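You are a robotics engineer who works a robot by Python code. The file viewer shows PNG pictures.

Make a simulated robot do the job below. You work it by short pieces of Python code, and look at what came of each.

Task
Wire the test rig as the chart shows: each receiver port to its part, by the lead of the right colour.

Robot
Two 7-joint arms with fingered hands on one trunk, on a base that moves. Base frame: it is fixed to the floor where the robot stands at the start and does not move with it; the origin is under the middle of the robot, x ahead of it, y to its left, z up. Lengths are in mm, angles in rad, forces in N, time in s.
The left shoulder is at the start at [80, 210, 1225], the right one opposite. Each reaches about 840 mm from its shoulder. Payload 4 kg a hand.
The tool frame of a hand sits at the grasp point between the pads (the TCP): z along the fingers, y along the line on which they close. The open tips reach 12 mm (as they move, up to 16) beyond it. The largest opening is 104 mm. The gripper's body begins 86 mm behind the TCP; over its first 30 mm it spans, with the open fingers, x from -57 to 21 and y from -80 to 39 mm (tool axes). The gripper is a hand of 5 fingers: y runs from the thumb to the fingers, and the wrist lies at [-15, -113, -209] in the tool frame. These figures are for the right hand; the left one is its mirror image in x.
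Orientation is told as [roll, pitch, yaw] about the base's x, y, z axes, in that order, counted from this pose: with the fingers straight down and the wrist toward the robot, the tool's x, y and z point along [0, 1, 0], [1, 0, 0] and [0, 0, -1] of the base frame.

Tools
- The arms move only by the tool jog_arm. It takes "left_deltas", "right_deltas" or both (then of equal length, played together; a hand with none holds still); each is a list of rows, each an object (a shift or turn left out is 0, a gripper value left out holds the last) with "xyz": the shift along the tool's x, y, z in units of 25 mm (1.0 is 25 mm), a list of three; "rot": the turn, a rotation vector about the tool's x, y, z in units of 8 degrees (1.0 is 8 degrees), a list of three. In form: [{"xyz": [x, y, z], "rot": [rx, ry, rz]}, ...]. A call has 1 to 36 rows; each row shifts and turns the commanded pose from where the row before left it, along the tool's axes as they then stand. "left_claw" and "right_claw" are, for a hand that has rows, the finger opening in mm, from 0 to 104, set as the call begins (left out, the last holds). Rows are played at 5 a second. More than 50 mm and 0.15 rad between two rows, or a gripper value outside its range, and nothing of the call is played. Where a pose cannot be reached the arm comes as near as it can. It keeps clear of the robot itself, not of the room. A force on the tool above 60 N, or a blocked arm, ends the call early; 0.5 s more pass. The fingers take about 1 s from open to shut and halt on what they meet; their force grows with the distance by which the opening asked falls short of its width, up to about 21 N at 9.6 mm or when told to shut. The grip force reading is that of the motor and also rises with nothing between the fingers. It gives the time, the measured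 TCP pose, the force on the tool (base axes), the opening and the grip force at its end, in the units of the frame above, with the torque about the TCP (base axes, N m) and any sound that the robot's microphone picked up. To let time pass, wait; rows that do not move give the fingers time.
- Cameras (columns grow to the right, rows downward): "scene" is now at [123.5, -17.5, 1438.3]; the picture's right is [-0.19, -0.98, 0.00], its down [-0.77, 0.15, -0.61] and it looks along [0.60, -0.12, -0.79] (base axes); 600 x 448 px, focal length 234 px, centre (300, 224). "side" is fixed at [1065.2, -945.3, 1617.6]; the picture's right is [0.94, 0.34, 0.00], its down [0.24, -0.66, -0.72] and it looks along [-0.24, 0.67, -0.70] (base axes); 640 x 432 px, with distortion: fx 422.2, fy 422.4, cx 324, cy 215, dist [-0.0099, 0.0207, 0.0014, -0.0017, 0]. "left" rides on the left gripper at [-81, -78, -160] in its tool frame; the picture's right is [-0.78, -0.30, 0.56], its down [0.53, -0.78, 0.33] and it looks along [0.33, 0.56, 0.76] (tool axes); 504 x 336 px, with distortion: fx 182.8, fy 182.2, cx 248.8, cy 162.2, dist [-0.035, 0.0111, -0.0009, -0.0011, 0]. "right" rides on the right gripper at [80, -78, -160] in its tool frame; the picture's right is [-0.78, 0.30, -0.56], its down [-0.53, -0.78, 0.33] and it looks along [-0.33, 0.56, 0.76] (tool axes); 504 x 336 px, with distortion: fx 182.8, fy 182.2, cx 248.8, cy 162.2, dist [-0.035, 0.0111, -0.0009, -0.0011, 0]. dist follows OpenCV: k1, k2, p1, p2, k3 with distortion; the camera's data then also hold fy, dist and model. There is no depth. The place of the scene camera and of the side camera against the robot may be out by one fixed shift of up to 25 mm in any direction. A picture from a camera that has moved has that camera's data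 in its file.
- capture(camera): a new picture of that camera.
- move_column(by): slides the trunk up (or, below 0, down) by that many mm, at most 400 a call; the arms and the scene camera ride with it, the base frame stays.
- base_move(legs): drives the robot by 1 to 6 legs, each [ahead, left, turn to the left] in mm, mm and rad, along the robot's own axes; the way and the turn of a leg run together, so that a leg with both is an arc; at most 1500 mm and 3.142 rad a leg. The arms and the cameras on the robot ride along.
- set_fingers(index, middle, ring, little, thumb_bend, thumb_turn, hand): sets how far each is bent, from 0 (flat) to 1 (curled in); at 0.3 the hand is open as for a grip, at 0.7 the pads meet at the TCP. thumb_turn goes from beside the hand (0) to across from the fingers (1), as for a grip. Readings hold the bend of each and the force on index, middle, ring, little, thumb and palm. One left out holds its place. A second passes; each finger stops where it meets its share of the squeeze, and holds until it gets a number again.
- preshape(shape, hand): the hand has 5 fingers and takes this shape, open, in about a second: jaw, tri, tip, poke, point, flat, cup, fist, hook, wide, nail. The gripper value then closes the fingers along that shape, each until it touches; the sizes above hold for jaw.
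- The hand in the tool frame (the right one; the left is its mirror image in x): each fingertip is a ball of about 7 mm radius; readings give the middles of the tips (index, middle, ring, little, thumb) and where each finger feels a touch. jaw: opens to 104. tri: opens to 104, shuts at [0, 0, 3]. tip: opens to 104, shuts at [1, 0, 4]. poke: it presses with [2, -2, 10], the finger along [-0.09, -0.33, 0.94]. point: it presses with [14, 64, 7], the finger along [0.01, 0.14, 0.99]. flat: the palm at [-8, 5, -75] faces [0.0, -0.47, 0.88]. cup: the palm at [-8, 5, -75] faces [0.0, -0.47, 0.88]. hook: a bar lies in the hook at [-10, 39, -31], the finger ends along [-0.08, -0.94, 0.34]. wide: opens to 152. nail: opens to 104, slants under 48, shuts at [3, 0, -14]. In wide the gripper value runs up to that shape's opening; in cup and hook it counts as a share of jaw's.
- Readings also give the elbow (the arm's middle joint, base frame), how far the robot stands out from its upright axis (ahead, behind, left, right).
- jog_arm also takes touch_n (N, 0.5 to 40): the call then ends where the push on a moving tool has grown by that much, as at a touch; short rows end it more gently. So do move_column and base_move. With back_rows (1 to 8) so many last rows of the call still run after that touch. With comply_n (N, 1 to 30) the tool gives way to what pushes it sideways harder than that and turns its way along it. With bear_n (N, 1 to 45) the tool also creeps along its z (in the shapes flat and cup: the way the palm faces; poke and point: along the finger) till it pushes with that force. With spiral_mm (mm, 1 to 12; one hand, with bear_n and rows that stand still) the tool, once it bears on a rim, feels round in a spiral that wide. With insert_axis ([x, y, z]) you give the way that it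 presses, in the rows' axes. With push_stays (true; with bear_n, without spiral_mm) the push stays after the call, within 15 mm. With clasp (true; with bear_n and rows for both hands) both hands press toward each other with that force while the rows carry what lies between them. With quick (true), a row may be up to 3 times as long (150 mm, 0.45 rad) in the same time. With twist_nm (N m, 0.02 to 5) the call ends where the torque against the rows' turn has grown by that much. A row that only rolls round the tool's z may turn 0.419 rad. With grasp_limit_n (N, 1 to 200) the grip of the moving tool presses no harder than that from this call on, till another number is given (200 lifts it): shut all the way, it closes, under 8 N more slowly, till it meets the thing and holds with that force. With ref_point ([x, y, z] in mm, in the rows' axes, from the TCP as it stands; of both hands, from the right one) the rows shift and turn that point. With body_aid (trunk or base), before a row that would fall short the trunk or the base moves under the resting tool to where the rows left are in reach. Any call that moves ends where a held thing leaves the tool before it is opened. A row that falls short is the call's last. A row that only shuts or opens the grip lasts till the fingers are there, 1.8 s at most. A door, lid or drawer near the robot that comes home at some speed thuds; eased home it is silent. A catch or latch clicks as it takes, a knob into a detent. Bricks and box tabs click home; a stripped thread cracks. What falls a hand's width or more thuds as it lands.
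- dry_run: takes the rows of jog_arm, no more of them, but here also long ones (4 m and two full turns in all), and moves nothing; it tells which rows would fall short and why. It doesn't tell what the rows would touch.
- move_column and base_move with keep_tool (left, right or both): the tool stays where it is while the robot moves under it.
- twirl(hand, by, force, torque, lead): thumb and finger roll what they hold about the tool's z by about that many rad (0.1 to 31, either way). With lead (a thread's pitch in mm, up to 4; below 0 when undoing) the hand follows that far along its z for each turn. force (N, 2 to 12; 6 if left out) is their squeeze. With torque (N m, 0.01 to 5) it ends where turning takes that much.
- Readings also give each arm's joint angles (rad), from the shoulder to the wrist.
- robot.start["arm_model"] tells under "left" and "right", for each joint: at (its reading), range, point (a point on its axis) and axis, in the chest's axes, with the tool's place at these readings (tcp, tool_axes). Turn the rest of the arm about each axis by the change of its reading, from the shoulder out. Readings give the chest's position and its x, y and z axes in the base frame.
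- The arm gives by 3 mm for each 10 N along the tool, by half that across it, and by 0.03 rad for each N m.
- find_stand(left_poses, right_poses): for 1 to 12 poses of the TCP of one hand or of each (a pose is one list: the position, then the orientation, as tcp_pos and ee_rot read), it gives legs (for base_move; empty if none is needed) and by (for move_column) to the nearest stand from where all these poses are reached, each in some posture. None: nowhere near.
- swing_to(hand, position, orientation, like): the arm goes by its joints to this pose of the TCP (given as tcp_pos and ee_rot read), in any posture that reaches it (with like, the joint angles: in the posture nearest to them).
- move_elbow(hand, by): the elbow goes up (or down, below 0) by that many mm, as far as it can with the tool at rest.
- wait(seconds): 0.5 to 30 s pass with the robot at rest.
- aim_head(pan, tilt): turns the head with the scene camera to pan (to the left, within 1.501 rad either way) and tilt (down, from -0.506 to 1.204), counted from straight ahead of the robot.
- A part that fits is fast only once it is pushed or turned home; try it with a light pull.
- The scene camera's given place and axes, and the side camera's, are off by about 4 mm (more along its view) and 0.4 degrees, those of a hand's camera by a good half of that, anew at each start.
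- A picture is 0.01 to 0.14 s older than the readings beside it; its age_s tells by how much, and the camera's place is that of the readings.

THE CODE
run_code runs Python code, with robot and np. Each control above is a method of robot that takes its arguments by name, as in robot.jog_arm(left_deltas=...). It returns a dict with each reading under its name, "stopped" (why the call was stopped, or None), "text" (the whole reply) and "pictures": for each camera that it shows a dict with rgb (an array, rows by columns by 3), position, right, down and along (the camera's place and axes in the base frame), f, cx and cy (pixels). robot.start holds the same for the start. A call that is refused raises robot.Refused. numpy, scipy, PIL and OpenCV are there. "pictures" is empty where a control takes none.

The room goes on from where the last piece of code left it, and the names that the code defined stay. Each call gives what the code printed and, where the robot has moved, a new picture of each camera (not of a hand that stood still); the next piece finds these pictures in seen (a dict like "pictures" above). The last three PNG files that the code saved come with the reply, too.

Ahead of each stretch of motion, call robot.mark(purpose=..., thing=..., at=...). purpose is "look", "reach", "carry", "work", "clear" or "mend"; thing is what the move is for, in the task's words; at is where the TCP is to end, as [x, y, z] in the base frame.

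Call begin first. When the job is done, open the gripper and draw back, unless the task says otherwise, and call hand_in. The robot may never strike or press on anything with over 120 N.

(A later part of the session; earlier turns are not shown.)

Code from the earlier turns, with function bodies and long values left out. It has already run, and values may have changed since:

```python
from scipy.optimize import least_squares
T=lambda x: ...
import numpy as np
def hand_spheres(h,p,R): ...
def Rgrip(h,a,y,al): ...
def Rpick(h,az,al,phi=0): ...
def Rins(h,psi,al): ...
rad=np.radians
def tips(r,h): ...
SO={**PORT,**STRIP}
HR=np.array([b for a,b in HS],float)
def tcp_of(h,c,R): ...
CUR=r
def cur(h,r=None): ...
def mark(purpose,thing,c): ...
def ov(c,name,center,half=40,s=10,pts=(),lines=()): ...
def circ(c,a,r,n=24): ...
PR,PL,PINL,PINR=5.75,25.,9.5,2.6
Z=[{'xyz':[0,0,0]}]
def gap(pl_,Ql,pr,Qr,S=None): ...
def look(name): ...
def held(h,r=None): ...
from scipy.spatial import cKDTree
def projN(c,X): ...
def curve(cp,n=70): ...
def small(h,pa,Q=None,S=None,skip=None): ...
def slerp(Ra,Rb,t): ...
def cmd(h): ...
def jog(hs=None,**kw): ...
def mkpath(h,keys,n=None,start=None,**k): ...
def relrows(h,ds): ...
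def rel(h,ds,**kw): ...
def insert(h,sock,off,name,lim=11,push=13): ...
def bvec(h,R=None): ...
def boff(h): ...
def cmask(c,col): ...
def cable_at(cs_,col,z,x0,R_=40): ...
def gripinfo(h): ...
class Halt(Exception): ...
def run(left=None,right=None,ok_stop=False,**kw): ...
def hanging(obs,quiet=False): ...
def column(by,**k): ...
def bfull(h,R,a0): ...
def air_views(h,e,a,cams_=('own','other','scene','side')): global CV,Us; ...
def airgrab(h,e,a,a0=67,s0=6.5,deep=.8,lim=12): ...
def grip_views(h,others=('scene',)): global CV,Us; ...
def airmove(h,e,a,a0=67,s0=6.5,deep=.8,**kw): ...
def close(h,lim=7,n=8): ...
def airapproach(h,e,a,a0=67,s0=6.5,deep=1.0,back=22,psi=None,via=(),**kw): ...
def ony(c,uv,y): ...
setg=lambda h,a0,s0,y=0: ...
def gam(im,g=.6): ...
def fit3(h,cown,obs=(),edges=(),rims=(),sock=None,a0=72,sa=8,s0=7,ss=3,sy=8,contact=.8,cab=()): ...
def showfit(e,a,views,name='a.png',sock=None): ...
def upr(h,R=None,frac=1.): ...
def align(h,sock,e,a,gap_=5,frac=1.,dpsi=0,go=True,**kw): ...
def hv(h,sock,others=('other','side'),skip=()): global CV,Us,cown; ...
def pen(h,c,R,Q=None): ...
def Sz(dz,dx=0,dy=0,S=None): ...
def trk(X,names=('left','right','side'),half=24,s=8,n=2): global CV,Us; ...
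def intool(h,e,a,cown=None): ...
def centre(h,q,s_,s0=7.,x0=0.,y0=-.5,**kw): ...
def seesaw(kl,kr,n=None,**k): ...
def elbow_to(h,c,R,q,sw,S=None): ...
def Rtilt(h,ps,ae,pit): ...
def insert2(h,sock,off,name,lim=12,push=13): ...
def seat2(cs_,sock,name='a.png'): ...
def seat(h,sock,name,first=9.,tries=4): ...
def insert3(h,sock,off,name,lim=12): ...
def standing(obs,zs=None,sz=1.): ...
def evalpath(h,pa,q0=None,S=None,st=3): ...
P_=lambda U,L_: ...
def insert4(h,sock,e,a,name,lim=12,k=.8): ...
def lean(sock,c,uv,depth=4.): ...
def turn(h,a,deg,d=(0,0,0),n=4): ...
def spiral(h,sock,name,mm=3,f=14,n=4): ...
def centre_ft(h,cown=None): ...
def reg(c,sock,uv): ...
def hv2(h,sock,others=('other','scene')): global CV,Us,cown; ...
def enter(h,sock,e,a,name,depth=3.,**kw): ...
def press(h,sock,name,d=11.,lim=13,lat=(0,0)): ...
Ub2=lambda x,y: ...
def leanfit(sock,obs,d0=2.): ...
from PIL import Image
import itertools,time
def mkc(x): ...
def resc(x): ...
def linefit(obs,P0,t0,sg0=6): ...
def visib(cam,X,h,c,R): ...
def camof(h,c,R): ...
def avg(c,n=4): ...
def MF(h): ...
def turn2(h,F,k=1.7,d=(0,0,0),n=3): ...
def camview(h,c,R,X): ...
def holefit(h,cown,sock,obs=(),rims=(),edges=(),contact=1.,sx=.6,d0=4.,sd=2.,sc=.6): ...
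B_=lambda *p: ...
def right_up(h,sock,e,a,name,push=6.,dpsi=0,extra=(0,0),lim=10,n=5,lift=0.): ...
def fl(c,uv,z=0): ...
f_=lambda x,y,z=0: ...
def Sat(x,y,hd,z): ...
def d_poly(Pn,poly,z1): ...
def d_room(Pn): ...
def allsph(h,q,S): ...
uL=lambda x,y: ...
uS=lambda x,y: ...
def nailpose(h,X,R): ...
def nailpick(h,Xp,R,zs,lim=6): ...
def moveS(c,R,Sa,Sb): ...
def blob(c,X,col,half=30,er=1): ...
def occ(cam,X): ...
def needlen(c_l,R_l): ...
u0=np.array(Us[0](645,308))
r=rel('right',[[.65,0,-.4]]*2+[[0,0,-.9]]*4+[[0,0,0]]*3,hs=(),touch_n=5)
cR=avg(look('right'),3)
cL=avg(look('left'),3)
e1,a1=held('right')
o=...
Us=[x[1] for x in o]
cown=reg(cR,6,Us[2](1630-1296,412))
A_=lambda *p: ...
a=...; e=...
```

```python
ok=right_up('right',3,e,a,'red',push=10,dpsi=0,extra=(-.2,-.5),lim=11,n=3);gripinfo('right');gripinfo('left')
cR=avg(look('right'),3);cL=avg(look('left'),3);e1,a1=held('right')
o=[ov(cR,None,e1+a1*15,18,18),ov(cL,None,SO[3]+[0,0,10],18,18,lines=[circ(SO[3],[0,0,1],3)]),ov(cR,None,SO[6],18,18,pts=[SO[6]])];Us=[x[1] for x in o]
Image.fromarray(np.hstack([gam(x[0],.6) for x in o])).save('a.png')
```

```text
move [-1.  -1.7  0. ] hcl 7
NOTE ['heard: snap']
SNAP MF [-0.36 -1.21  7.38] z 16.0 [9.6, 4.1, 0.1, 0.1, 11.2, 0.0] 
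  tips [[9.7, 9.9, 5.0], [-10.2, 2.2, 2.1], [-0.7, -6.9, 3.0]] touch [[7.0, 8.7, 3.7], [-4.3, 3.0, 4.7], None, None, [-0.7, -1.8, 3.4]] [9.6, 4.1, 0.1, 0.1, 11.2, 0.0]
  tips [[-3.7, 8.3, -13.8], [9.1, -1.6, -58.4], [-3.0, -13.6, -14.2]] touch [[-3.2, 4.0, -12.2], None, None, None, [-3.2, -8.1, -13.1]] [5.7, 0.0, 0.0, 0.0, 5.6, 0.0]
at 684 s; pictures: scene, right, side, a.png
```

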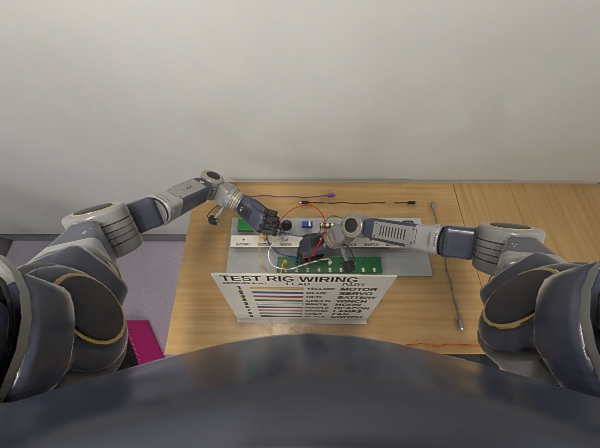

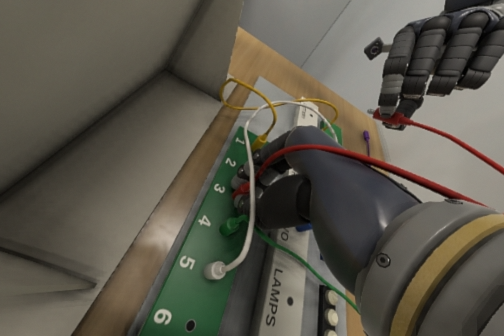

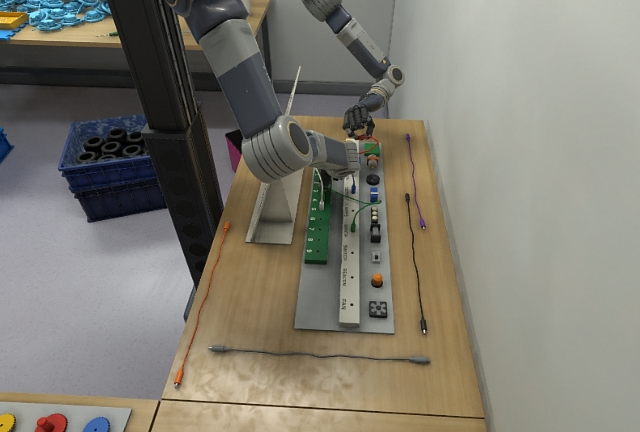

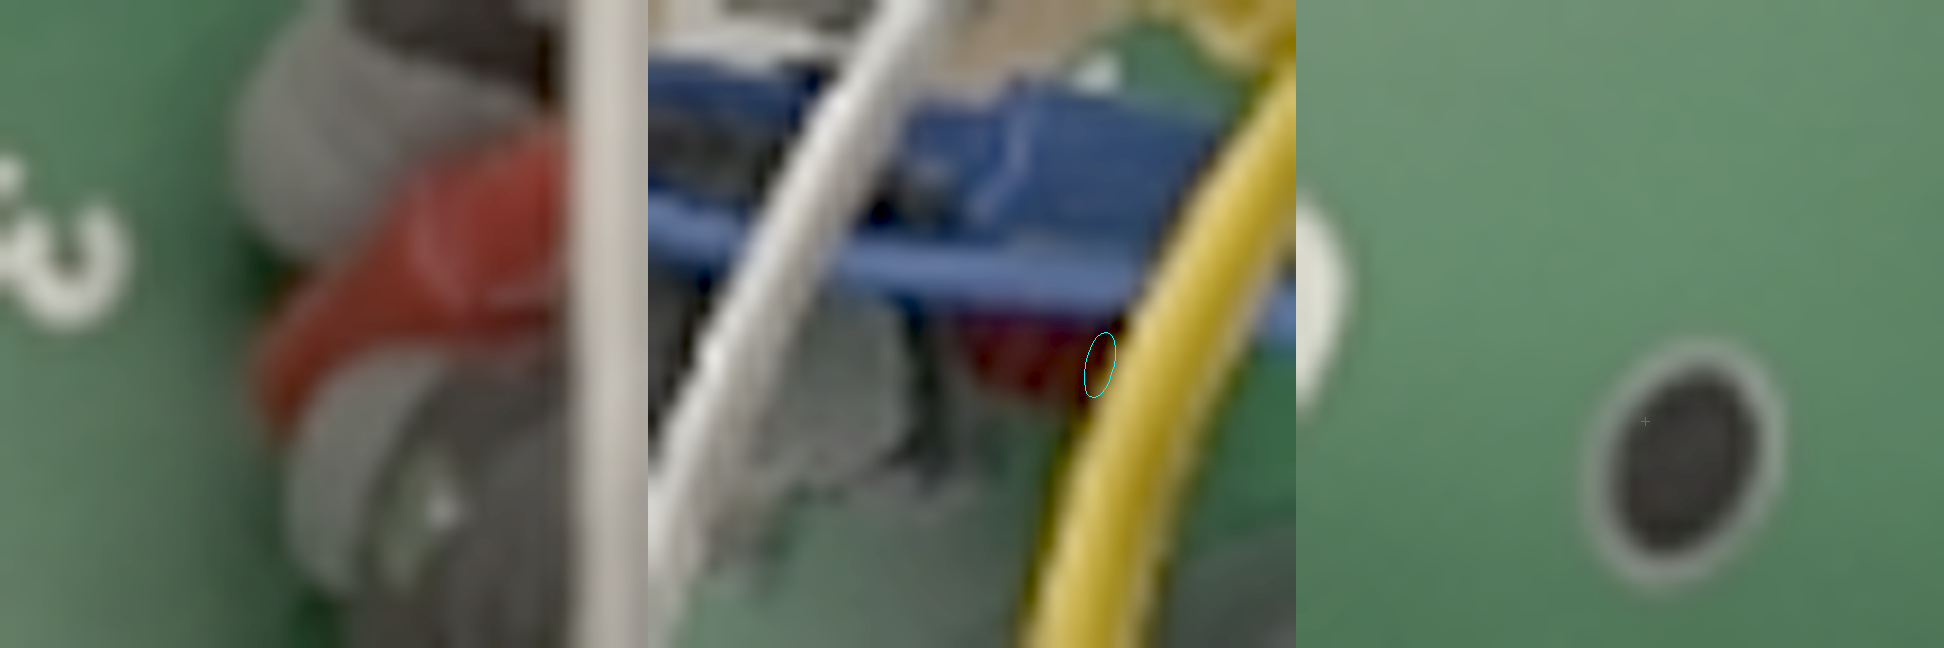

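```python
R_l=Rpick('left',rad(-68),rad(18),rad(-10));c_l=np.array([770,-95,1005.])
pl_=mkpath('left',[(c_l,R_l)],n=12);d2,QL=evalpath('left',pl_);print(d2)
cc,R=cmd('right');b=bvec('right');c2=cc+[0,0,3]
paR=mkpath('right',[(c2-b*4+[0,0,14],R),(c2-b*14+[0,0,42],R),(c2-b*30+[0,-22,72],slerp(R,Rins('right',rad(85),rad(72)),.8))],n=12,start=(c2,R));d1,Q1=evalpath('right',paR);print(d1,gap(pl_,QL,paR,Q1));small('right',paR,Q1)
assert d2['err']<1 and d1['err']<1 and gap(pl_,QL,paR,Q1)>15
mark('clear','red lead at port 3',paR[-1][0])
r=rel('right',[[0,0,1.]]*3+[[0,0,0]],hs=(),right_claw=18);gripinfo('right');assert max(r['right_finger forces'])<2.5
r=run(left=pl_,right=paR);gripinfo('left')
cR=avg(look('right'),2);cL=avg(look('left'),2);cS=avg(look('scene'),2);cD=avg(look('side'),2);X=np.array([770,-220,960.])
o=[ov(cR,None,X,134,3),ov(cL,None,X,134,3),ov(cS,None,X,67,6),ov(cD,None,X,67,6)];Us=[x[1] for x in o]
Image.fromarray(np.vstack([np.hstack([o[0][0],o[1][0]]),np.hstack([o[2][0],o[3][0]])])).save('a.png')
```

```text
{'j2': 1.27, 'jm': 0.47, 'q6': 1.39, 'arm': 104, 'body': 135, 'hcl': 99, 'err': 0.0, 'dq': 0.08}
{'j2': 0.95, 'jm': 0.36, 'q6': 0.57, 'arm': 47, 'body': 138, 'hcl': 8, 'err': 0.0, 'dq': 0.03} 54
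  rig 4@0 table 49 {'green': '-3@0', 'blue': '-3@1', 'white': '-3@0'}
  tips [[9.1, 15.8, 4.8], [-8.8, 17.3, 4.3], [1.1, -17.0, 3.5]] touch [None, None, None, None, [4.7, -34.5, -15.5]] [0.1, 0.0, 0.0, 0.0, 0.8, 0.0]
left c [ 769.6  -95.5 1005.1] sw 98 jm 0.48 armcl 122 F [-0.6 -0.1  0.5] w 5.7 ff [4.9, 4.9]
right c [ 735.7 -316.5  912.2] sw 91 jm 0.41 armcl 103 F [0.2 0.4 0.2] w 18.3 ff [0.1, 0.1]
  err {'left': [-0.4, -0.5, 0.1], 'right': [-1.6, -0.2, 0.3]}
  tips [[-4.6, 7.7, -13.6], [9.1, -1.6, -58.4], [-1.8, -13.9, -13.3]] touch [[-3.8, 3.6, -12.0], None, None, None, [-3.1, -7.6, -13.1]] [4.9, 0.0, 0.0, 0.0, 4.9, 0.0]
at 688 s; pictures: scene, right, left, side, a.png
```

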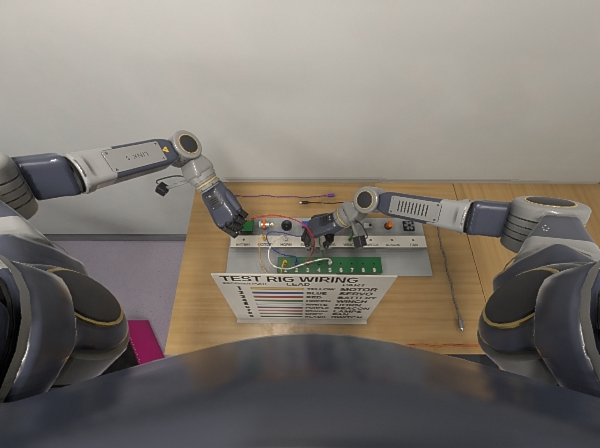

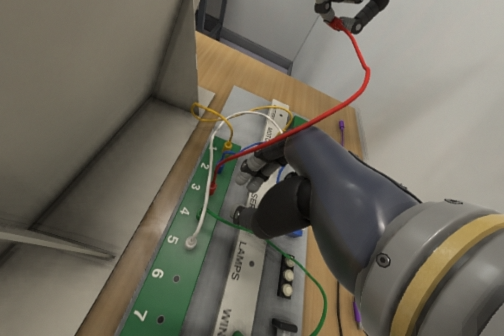

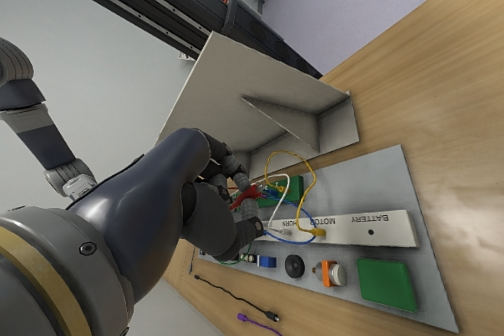

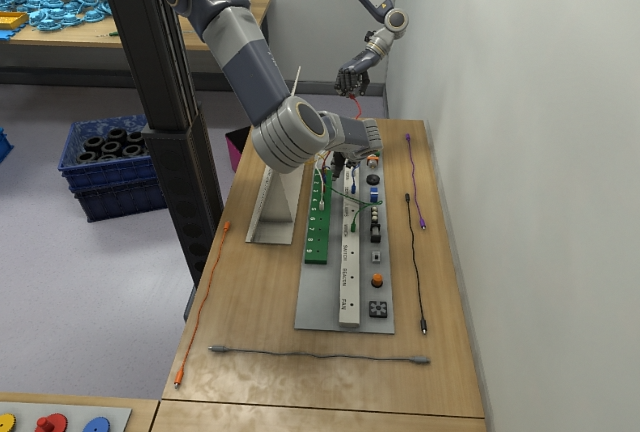

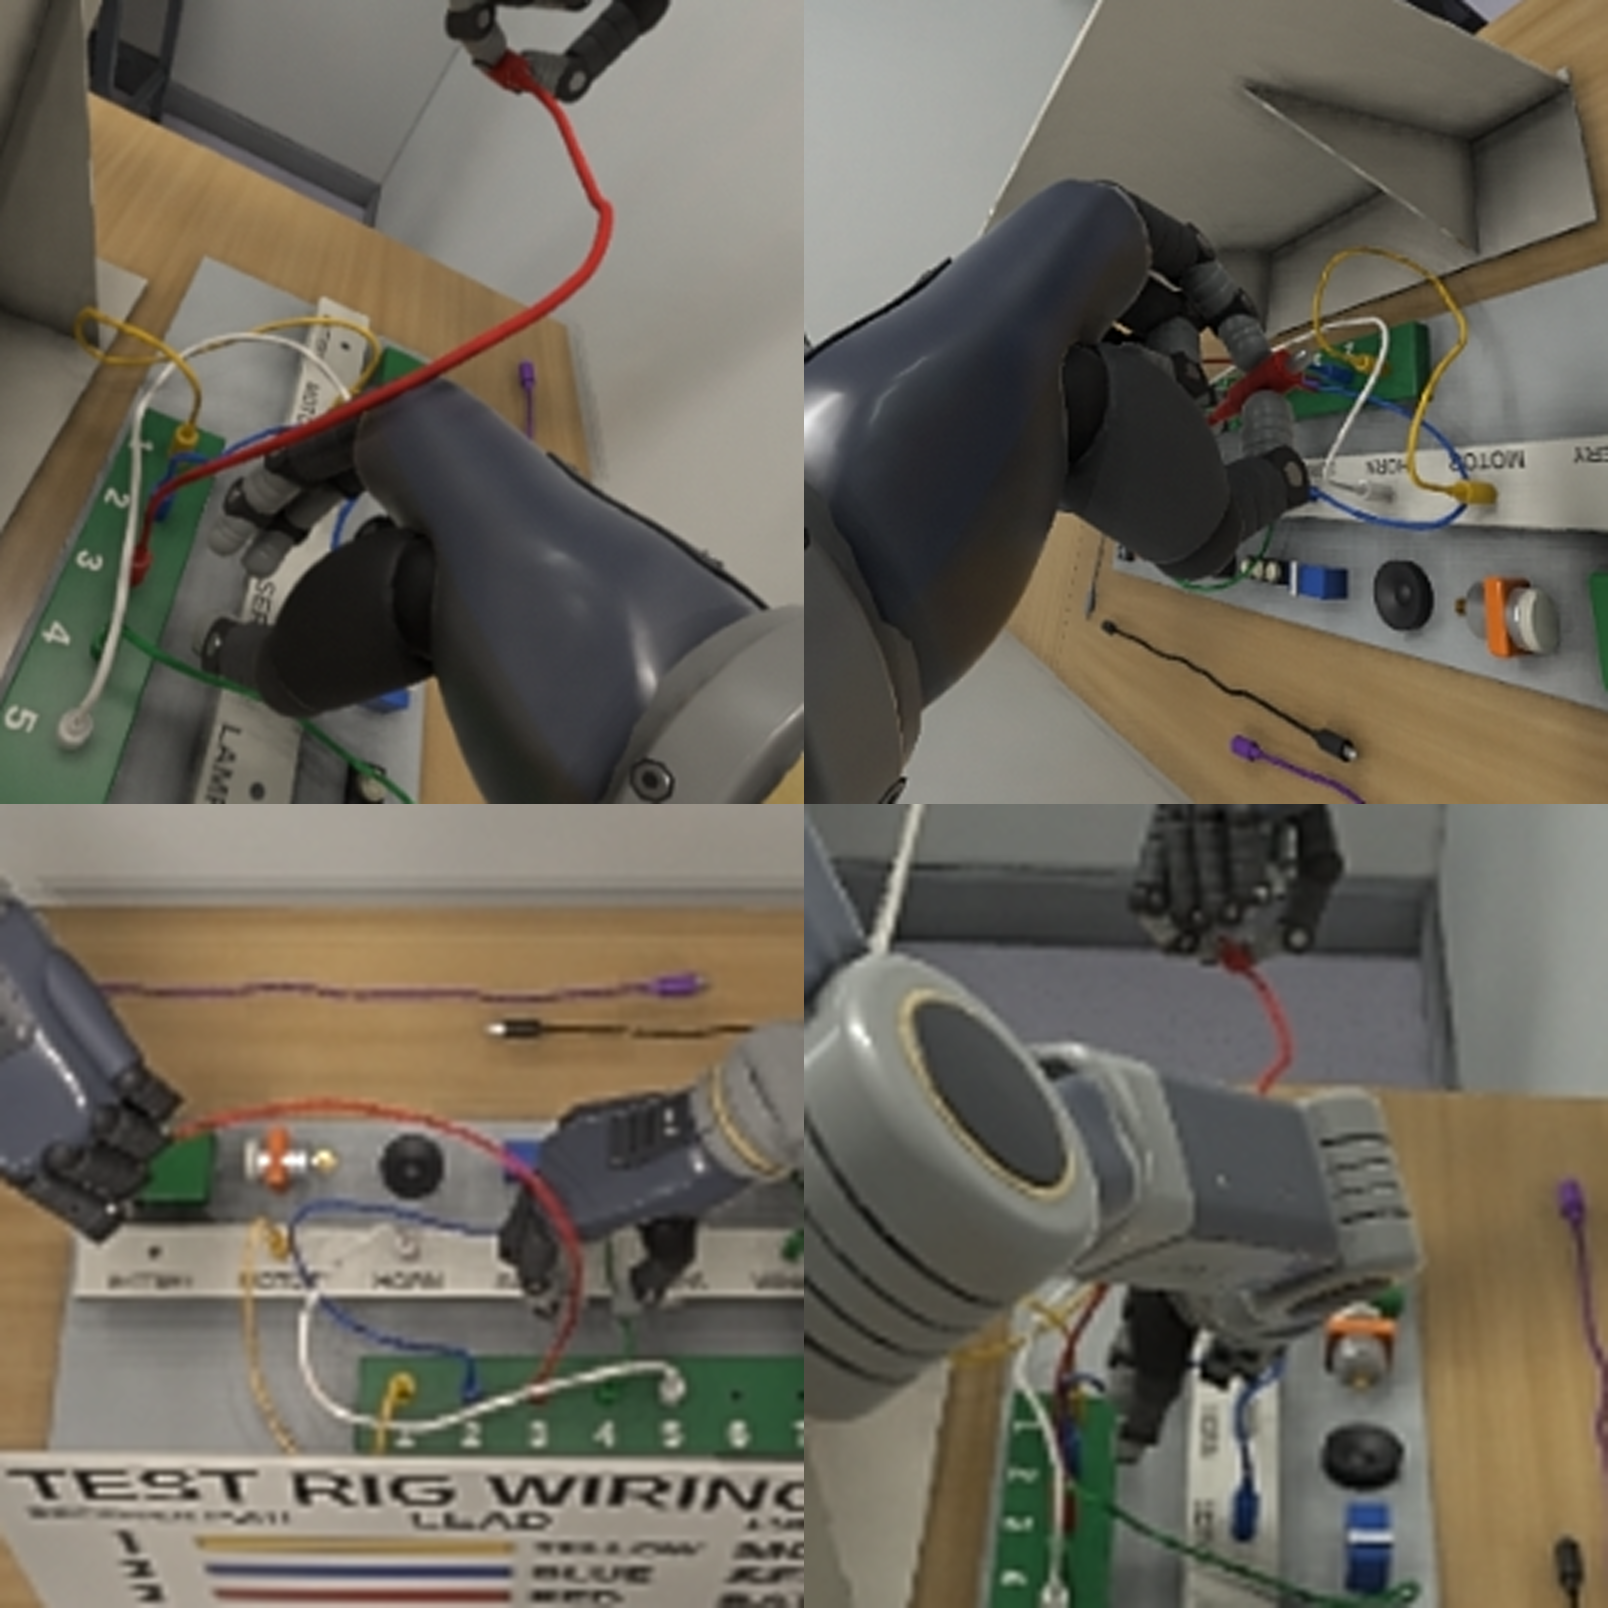

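```python
def fitcable(clk,A0,t0,A1,t1,mid,sm=3.,L=395):
    def mk(x): return curve(np.vstack([x[:3],x[:3]+t0*16,x[3:].reshape(-1,3),A1+t1*20,A1]),400)
    def res(x):
        Cv=mk(x);o=[]
        for c_,p_ in clk: o+=list(cKDTree(projN(c_,Cv)).query(p_)[0]/.7)
        sg=np.linalg.norm(np.diff(Cv,axis=0),axis=1);s=np.r_[0,np.cumsum(sg)];U_=np.array([np.interp(np.linspace(0,s[-1],25),s,Cv[:,k]) for k in range(3)]).T
        return np.r_[o,(x[:3]-A0)/2,(s[-1]-L)/6,np.diff(U_,2,axis=0).ravel()/sm]
    s=least_squares(res,np.r_[A0,np.ravel(mid)],max_nfev=120);Cv=mk(s.x);sl=np.r_[0,np.cumsum(np.linalg.norm(np.diff(Cv,axis=0),axis=1))];n=sum(len(p) for c,p in clk)
    print('rms px %.2f len %d'%(np.sqrt(np.mean(s.fun[:n]**2))*.7,sl[-1]));Cv=np.array([np.interp(np.arange(0,sl[-1],1.),sl,Cv[:,k]) for k in range(3)]).T
    for d in(0,40,80,100,120,140,180,220,280,340): t=Cv[d+8]-Cv[max(d-8,0)];print(d,Cv[d].round(0),(t/np.linalg.norm(t)).round(2))
    return Cv
def nailplug(h):
    cc,R=cur(h);m=T(tips(CUR,h))[[0,4]].mean(0)+R[:,2]*1.5;return m,R
m,R=nailplug('left');t0=R[:,0]
clk=[(cR,[Us[0](*p) for p in[(530,88),(555,110),(577,155),(597,195),(607,215),(598,255),(570,288),(520,320),(450,360),(380,395),(300,432),(230,460),(185,478),(155,505),(145,545)]]),
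(cS,[Us[2](x,y-804) for x,y in[(185,1130),(240,1113),(320,1104),(400,1115),(470,1140),(530,1180),(565,1230),(578,1280),(568,1330),(545,1375)]]),
(cD,[Us[3](x-804,y-804) for x,y in[(1248,975),(1275,1015),(1288,1055),(1270,1085),(1100,1295),(1078,1335),(1067,1380)]])]
CRd=fitcable(clk,m+t0*12,t0,SO[3]+[0,0,25],np.array([0,0,1.]),[[792,-150,1020],[797,-200,1015],[780,-250,1005],[745,-285,970],[718,-295,915]])
Image.fromarray(np.hstack([ov(c_,None,X,hf,s,lines=[CRd[::4]],pts=[CRd[112]])[0] for c_,hf,s in((cR,134,2),(cS,67,4),(cD,67,4))])).save('a.png')
```

```text
rms px 0.63 len 396
0 [ 778.  -98. 1021.] [ 0.37 -0.9   0.22]
40 [ 790. -135. 1024.] [ 0.26 -0.97  0.02]
80 [ 799. -174. 1024.] [ 0.17 -0.99  0.01]
100 [ 800. -194. 1026.] [-0.12 -0.99  0.12]
120 [ 796. -213. 1029.] [-0.25 -0.96  0.14]
140 [ 790. -233. 1031.] [-0.29 -0.95  0.05]
180 [ 774. -269. 1026.] [-0.53 -0.79 -0.31]
220 [ 750. -293. 1007.] [-0.64 -0.44 -0.63]
280 [ 716. -305.  960.] [-0.4   0.03 -0.91]
340 [ 703. -294.  903.] [-0.07  0.28 -0.96]
at 688 s; pictures: a.png
```

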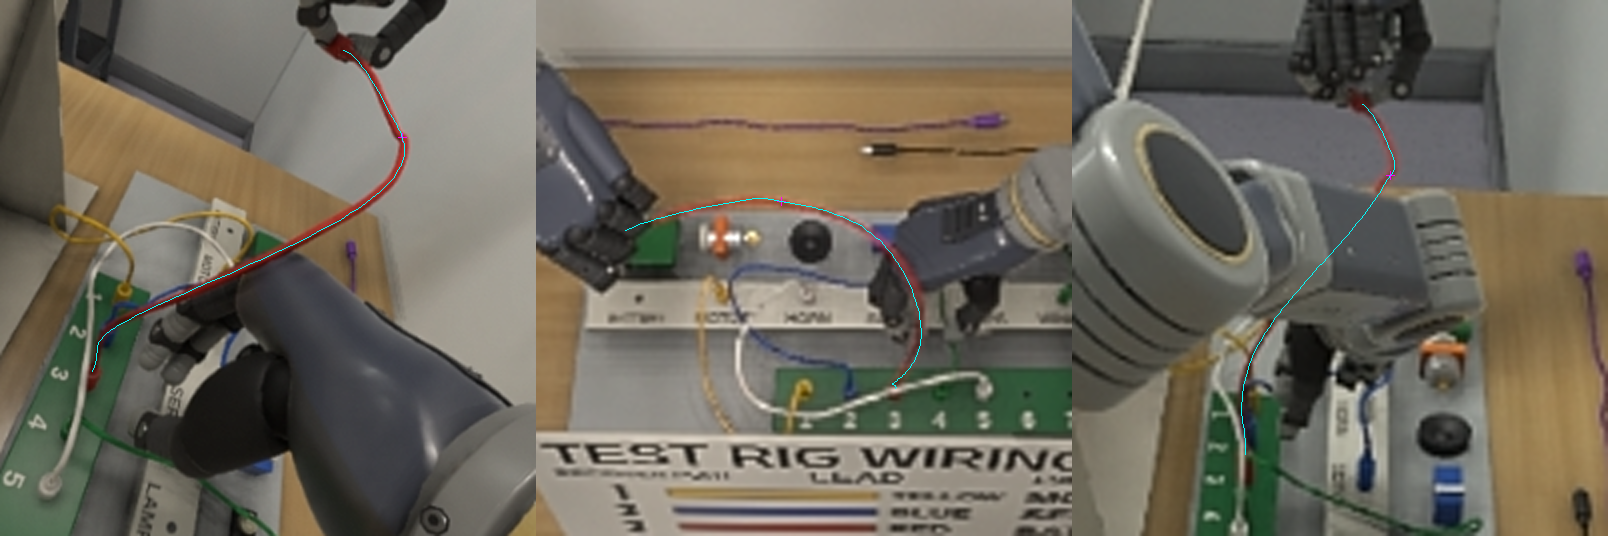

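```python
cc,R=cmd('right');Pc=CRd[112]-[0,0,8]
for ps,al_ in itertools.product([5,18,30],[65,80]):
    Rc_=Rins('right',rad(ps),rad(al_));ch=Pc-Rc_[:,2]*42
    pa=mkpath('right',[(cc+[45,-50,25],slerp(R,Rc_,.2)),([825,-335,1030],slerp(R,Rc_,.55)),(ch+[8,-35,8],slerp(R,Rc_,.92)),(ch,Rc_)],v=24);d1,Q1=evalpath('right',pa);d3,Q3=evalpath('right',mkpath('right',[(Pc,Rc_)],start=pa[-1]),Q1[-1])
    dm=[int((np.linalg.norm(hand_spheres('right',tcp_of('right',c,R_),R_)[0][:,None]-CRd[None,::3],axis=-1)-HR[:,None]).min()) for c,R_ in pa]
    print(ps,al_,d1,Q3[-1].round(2),gap([cur('left')],[np.array(CUR['left_joint angles'])],[(Pc,Rc_)],Q3[-1:]),dm[::2])
```

```text
5 65 {'j2': 1.4, 'jm': 0.31, 'q6': 0.19, 'arm': 62, 'body': 87, 'hcl': 56, 'err': 0.0, 'dq': 0.51} [ 0.86  0.49 -1.97  1.86 -0.03 -1.03  1.38] 80 [2, 45, 69, 78, 74, 52, 33, 22]
5 80 {'j2': 1.32, 'jm': 0.35, 'q6': 0.36, 'arm': 80, 'body': 88, 'hcl': 55, 'err': 0.0, 'dq': 0.44} [ 0.4   0.66 -1.78  1.8   0.02 -1.37  1.5 ] 73 [2, 42, 66, 77, 74, 51, 33, 27]
18 65 {'j2': 1.41, 'jm': 0.36, 'q6': 0.24, 'arm': 105, 'body': 123, 'hcl': 56, 'err': 0.0, 'dq': 0.69} [ 0.78  0.71 -1.96  1.83  0.24 -0.85  1.25] 80 [2, 45, 68, 76, 72, 47, 28, 20]
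18 80 {'j2': 1.36, 'jm': 0.39, 'q6': 0.38, 'arm': 106, 'body': 105, 'hcl': 55, 'err': 0.0, 'dq': 0.39} [ 0.47  0.79 -1.87  1.82  0.17 -1.18  1.36] 75 [2, 41, 64, 73, 74, 53, 35, 26]
30 65 {'j2': 1.44, 'jm': 0.38, 'q6': 0.24, 'arm': 107, 'body': 156, 'hcl': 56, 'err': 0.0, 'dq': 0.66} [ 0.68  0.92 -1.99  1.77  0.52 -0.65  1.12] 74 [2, 44, 66, 74, 70, 50, 30, 20]
30 80 {'j2': 1.39, 'jm': 0.42, 'q6': 0.41, 'arm': 107, 'body': 124, 'hcl': 56, 'err': 0.0, 'dq': 0.4} [ 0.5   0.91 -1.92  1.81  0.32 -0.99  1.2 ] 68 [2, 40, 62, 70, 72, 55, 36, 25]
at 688 s; pictures: none, as the robot has not moved
```

```python
Rc_=Rins('right',rad(10),rad(74));ch=Pc-Rc_[:,2]*42
pa=mkpath('right',[(cc+[45,-50,25],slerp(R,Rc_,.2)),([825,-335,1030],slerp(R,Rc_,.55)),(ch+[8,-35,8],slerp(R,Rc_,.92)),(ch,Rc_)],v=24,w=.1);d1,Q1=evalpath('right',pa);print(d1,len(pa));assert d1['err']<1
mark('reach','red lead: its cable',Pc)
r=run(right=pa,right_claw=30);gripinfo('left')
cR=avg(look('right'),2);cL=avg(look('left'),2);cS=avg(look('scene'),2);cD=avg(look('side'),2);X=Pc
o=[ov(c_,None,X,hf,s,lines=[CRd[::4]],pts=T(tips(CUR,'right'))[[0,1,4]]) for c_,hf,s in((cR,100,4),(cL,100,4),(cS,50,8),(cD,50,8))];Us=[x[1] for x in o]
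Image.fromarray(np.vstack([np.hstack([o[0][0],o[1][0]]),np.hstack([o[2][0],o[3][0]])])).save('a.png')
```

```text
{'j2': 1.36, 'jm': 0.37, 'q6': 0.32, 'arm': 91, 'body': 99, 'hcl': 56, 'err': 0.0, 'dq': 0.43} 17
right c [ 799.1 -218.2 1058.4] sw 75 jm 0.61 armcl 91 F [-0.1 -0.3  0.3] w 29.1 ff [0.1, 0.0]
  err {'right': [-0.5, -1.0, -1.5]}
  tips [[-4.6, 7.7, -13.6], [9.1, -1.6, -58.4], [-3.0, -14.0, -14.0]] touch [[-3.2, 4.4, -12.1], None, None, None, [-3.0, -8.1, -12.9]] [5.0, 0.1, 0.1, 0.1, 5.0, 0.0]
at 692 s; pictures: scene, right, side, a.png
```

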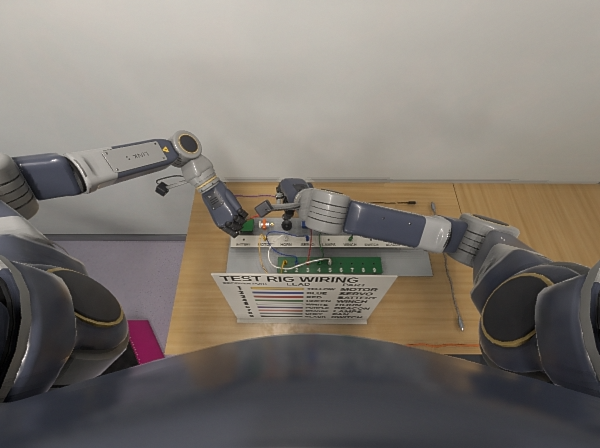

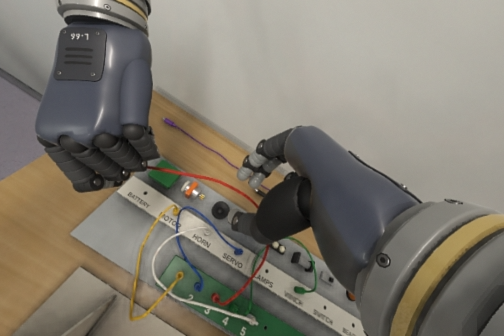

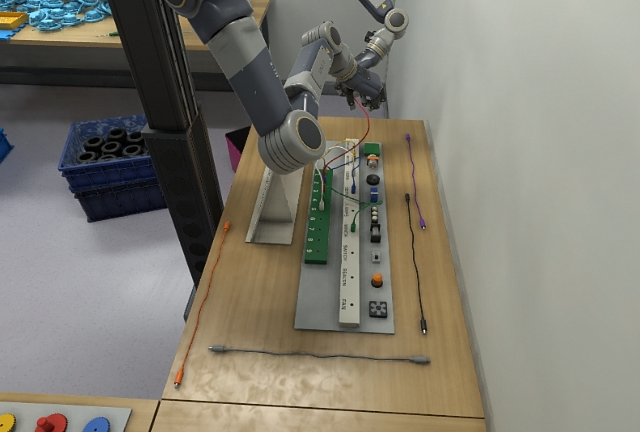

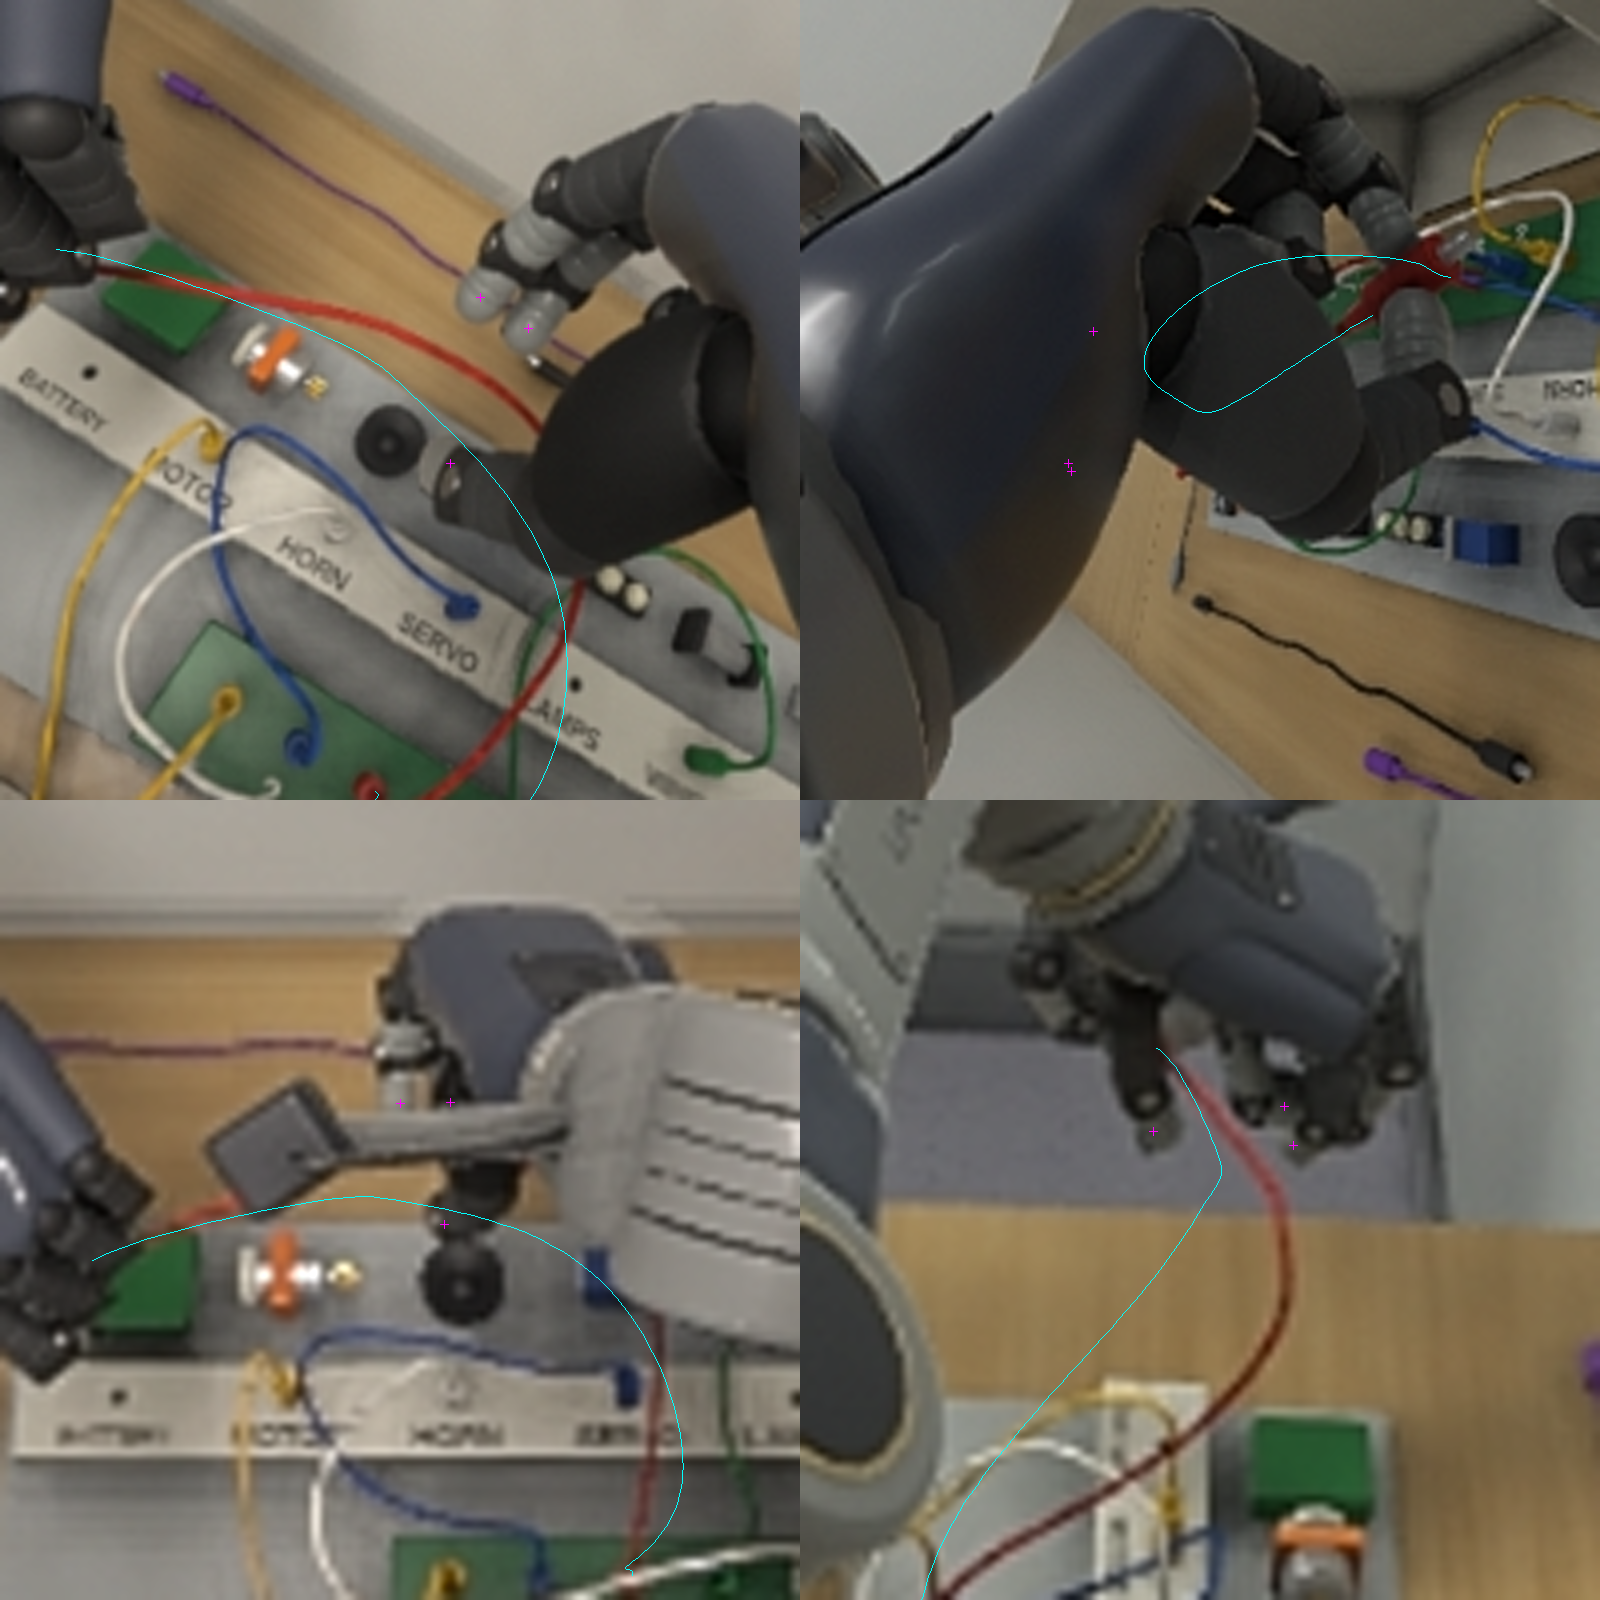

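```python
clk=[(cR,[Us[0](*p) for p in[(100,270),(180,285),(260,300),(340,318),(410,342),(470,375),(520,410),(578,600),(555,660),(510,725),(450,785)]]),
(cS,[Us[2](x,y-800) for x,y in[(170,1225),(230,1208),(657,1325),(652,1420),(640,1520)]]),
(cD,[Us[3](x-800,y-800) for x,y in[(1180,1075),(1220,1125),(1260,1180),(1283,1240),(1285,1300),(1262,1360),(1210,1420),(1140,1470),(1060,1515),(990,1560)]])]
CRd=fitcable(clk,m+t0*12,t0,SO[3]+[0,0,25],np.array([0,0,1.]),[[797,-150,1020],[820,-200,1005],[815,-255,975],[780,-290,940],[725,-297,900]])
Pc=CRd[112];tC=CRd[122]-CRd[102];tC/=np.linalg.norm(tC)
Rc_=Rgrip('right',tC,[1,.15,0],rad(8));print(Rc_.round(2),Pc,tC)
tg=Pc+Rc_[:,2]*6
pa=mkpath('right',[(Pc-Rc_[:,2]*22,Rc_),(tg,Rc_)],v=12,w=.08,ramp=1.5);d1,Q1=evalpath('right',pa);g=gap([cur('left')],[np.array(CUR['left_joint angles'])],pa,Q1);print(d1,len(pa),g)
Image.fromarray(np.hstack([ov(c_,None,X,hf,s,lines=[CRd[::4]],pts=[Pc])[0] for c_,hf,s in((cR,100,3),(cS,50,6),(cD,50,6))])).save('a.png')
```

```text
rms px 0.54 len 394
0 [ 774.  -99. 1020.] [ 0.41 -0.88  0.24]
40 [ 790. -135. 1024.] [ 0.41 -0.91 -0.02]
80 [ 807. -171. 1021.] [ 0.42 -0.9  -0.16]
100 [ 815. -189. 1017.] [ 0.34 -0.92 -0.2 ]
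120 [ 820. -208. 1013.] [ 0.18 -0.97 -0.19]
140 [ 822. -227. 1010.] [ 0.03 -0.98 -0.18]
180 [ 816. -266. 1001.] [-0.35 -0.9  -0.27]
220 [ 792. -292.  986.] [-0.82 -0.33 -0.47]
280 [ 743. -298.  953.] [-0.73  0.02 -0.68]
340 [ 712. -294.  902.] [-0.27  0.08 -0.96]
[[-0.25  0.97  0.01]
 [ 0.97  0.25  0.06]
 [ 0.05  0.02 -1.  ]] [ 818.13 -200.25 1014.64] [ 0.25 -0.95 -0.19]
{'j2': 0.77, 'jm': 0.62, 'q6': 1.3, 'arm': 82, 'body': 101, 'hcl': 101, 'err': 0.0, 'dq': 0.13} 7 64
at 692 s; pictures: a.png
```

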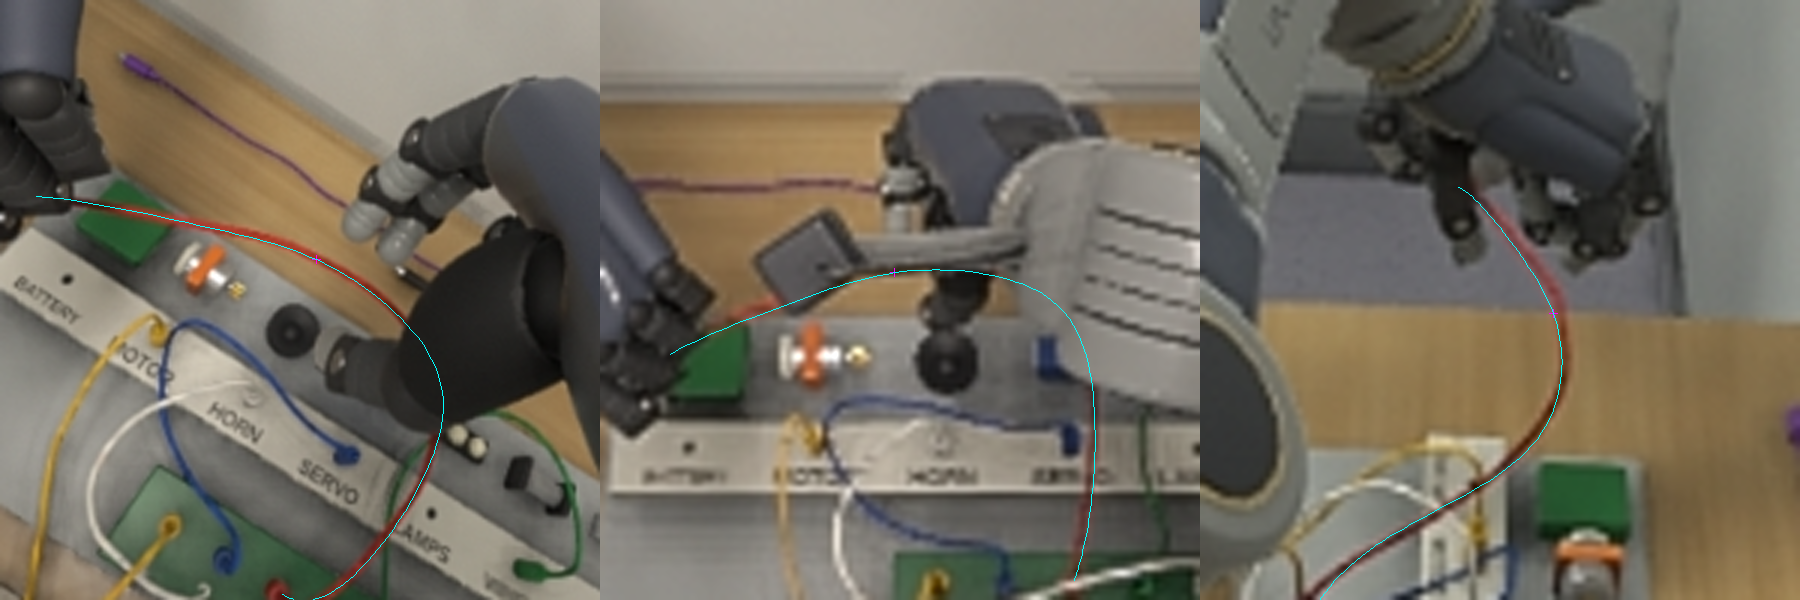

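```python
Rc_=Rgrip('right',tC,[1,.15,0],rad(-12));tg=Pc+Rc_[:,2]*5
pa=mkpath('right',[(Pc-Rc_[:,2]*22,Rc_),(tg,Rc_)],v=12,w=.08,ramp=1.5);d1,Q1=evalpath('right',pa);print(d1,Rc_[:,2]);assert d1['err']<1
r=run(right=pa)
r=jog(right_deltas=Z*6,right_claw=0,grasp_limit_n=7);gripinfo('right');gripinfo('left')
cR=look('right');cL=look('left');cD=look('side')
o=[ov(c_,None,Pc,hf,s) for c_,hf,s in((cR,50,6),(cD,25,12))];Us=[x[1] for x in o]
Image.fromarray(np.hstack([gam(x[0],.7) for x in o])).save('a.png')
```

```text
{'j2': 0.74, 'jm': 0.63, 'q6': 0.89, 'arm': 68, 'body': 104, 'hcl': 102, 'err': 0.0, 'dq': 0.14} [-0.08  0.38 -0.92]
right c [ 816.8 -197.7 1010.5] sw 75 jm 0.67 armcl 69 F [ 0.6  0.  -0.1] w 29.1 ff [0.1, 0.1]
  err {'right': [-1.0, 0.7, 0.4]}
right c [ 816.8 -197.8 1010.9] sw 75 jm 0.67 armcl 69 F [-0.5  0.4  0.7] w 0.2 ff [0.0, 0.0]
  tips [[9.2, 1.6, 4.3], [-9.5, -1.9, 1.7], [-0.2, -7.8, 4.1]] touch None [0.0, 0.0, 0.0, 0.1, 0.0, 0.1]
  tips [[-3.2, 8.5, -14.3], [9.1, -1.6, -58.4], [-2.6, -12.7, -14.9]] touch [[-3.5, 3.9, -12.5], None, None, None, [-2.8, -7.9, -13.8]] [5.8, 0.1, 0.1, 0.1, 5.6, 0.1]
at 696 s; pictures: scene, right, side, a.png
```

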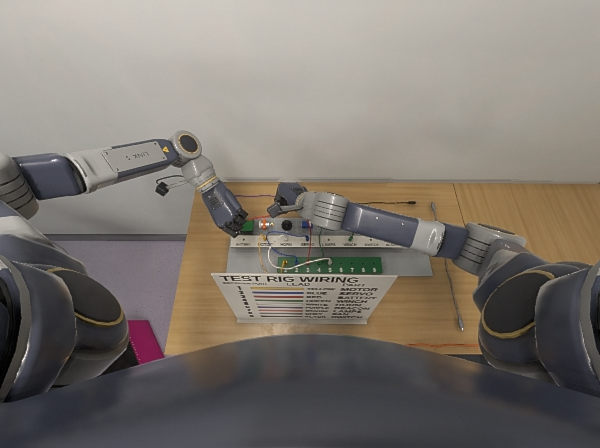

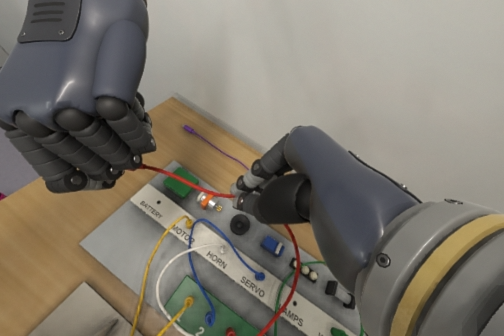

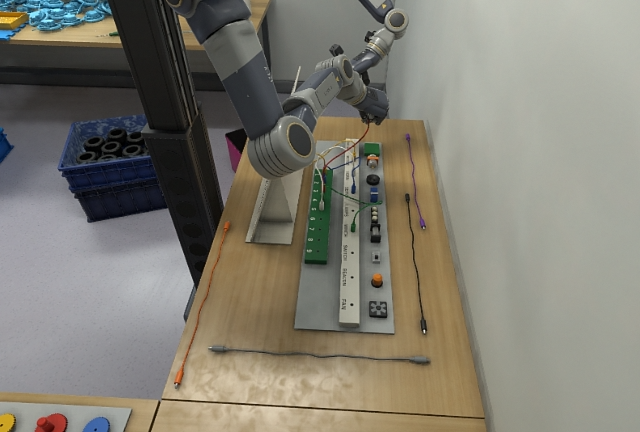

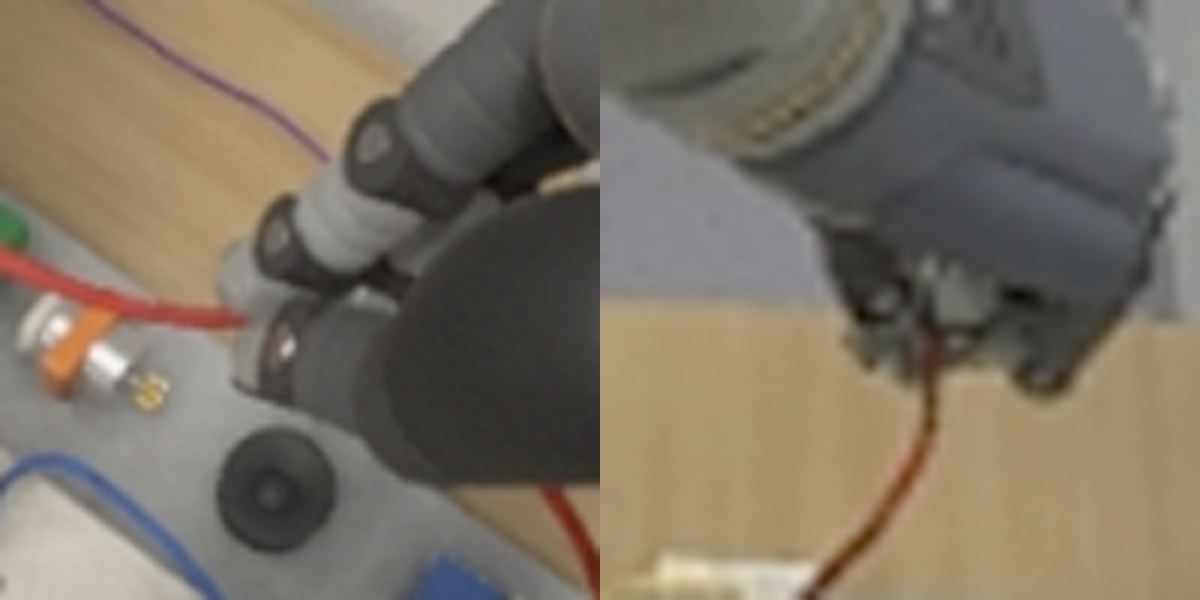

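```python
cR=avg(cR,3);cD=avg(cD,3);cS=avg(look('scene'),3);cc,R=cur('right');p=tcp_of('right',cc,R)
Lin=[p+R@np.array([x,-3,-5.]) for x in(35,0,-25)];Lout=[p+R@np.array([x,-2,12.]) for x in(35,0,-25)]
o=[ov(c_,None,Pc,hf,s,lines=[Lin,Lout,CRd[60:170:4]],pts=T(tips(CUR,'right'))[[0,1,4]]) for c_,hf,s in((cR,40,10),(cD,20,20))];Us=[x[1] for x in o]
Image.fromarray(np.hstack([gam(x[0],.7) for x in o])).save('a.png')
```

```text
at 696 s; pictures: a.png
```

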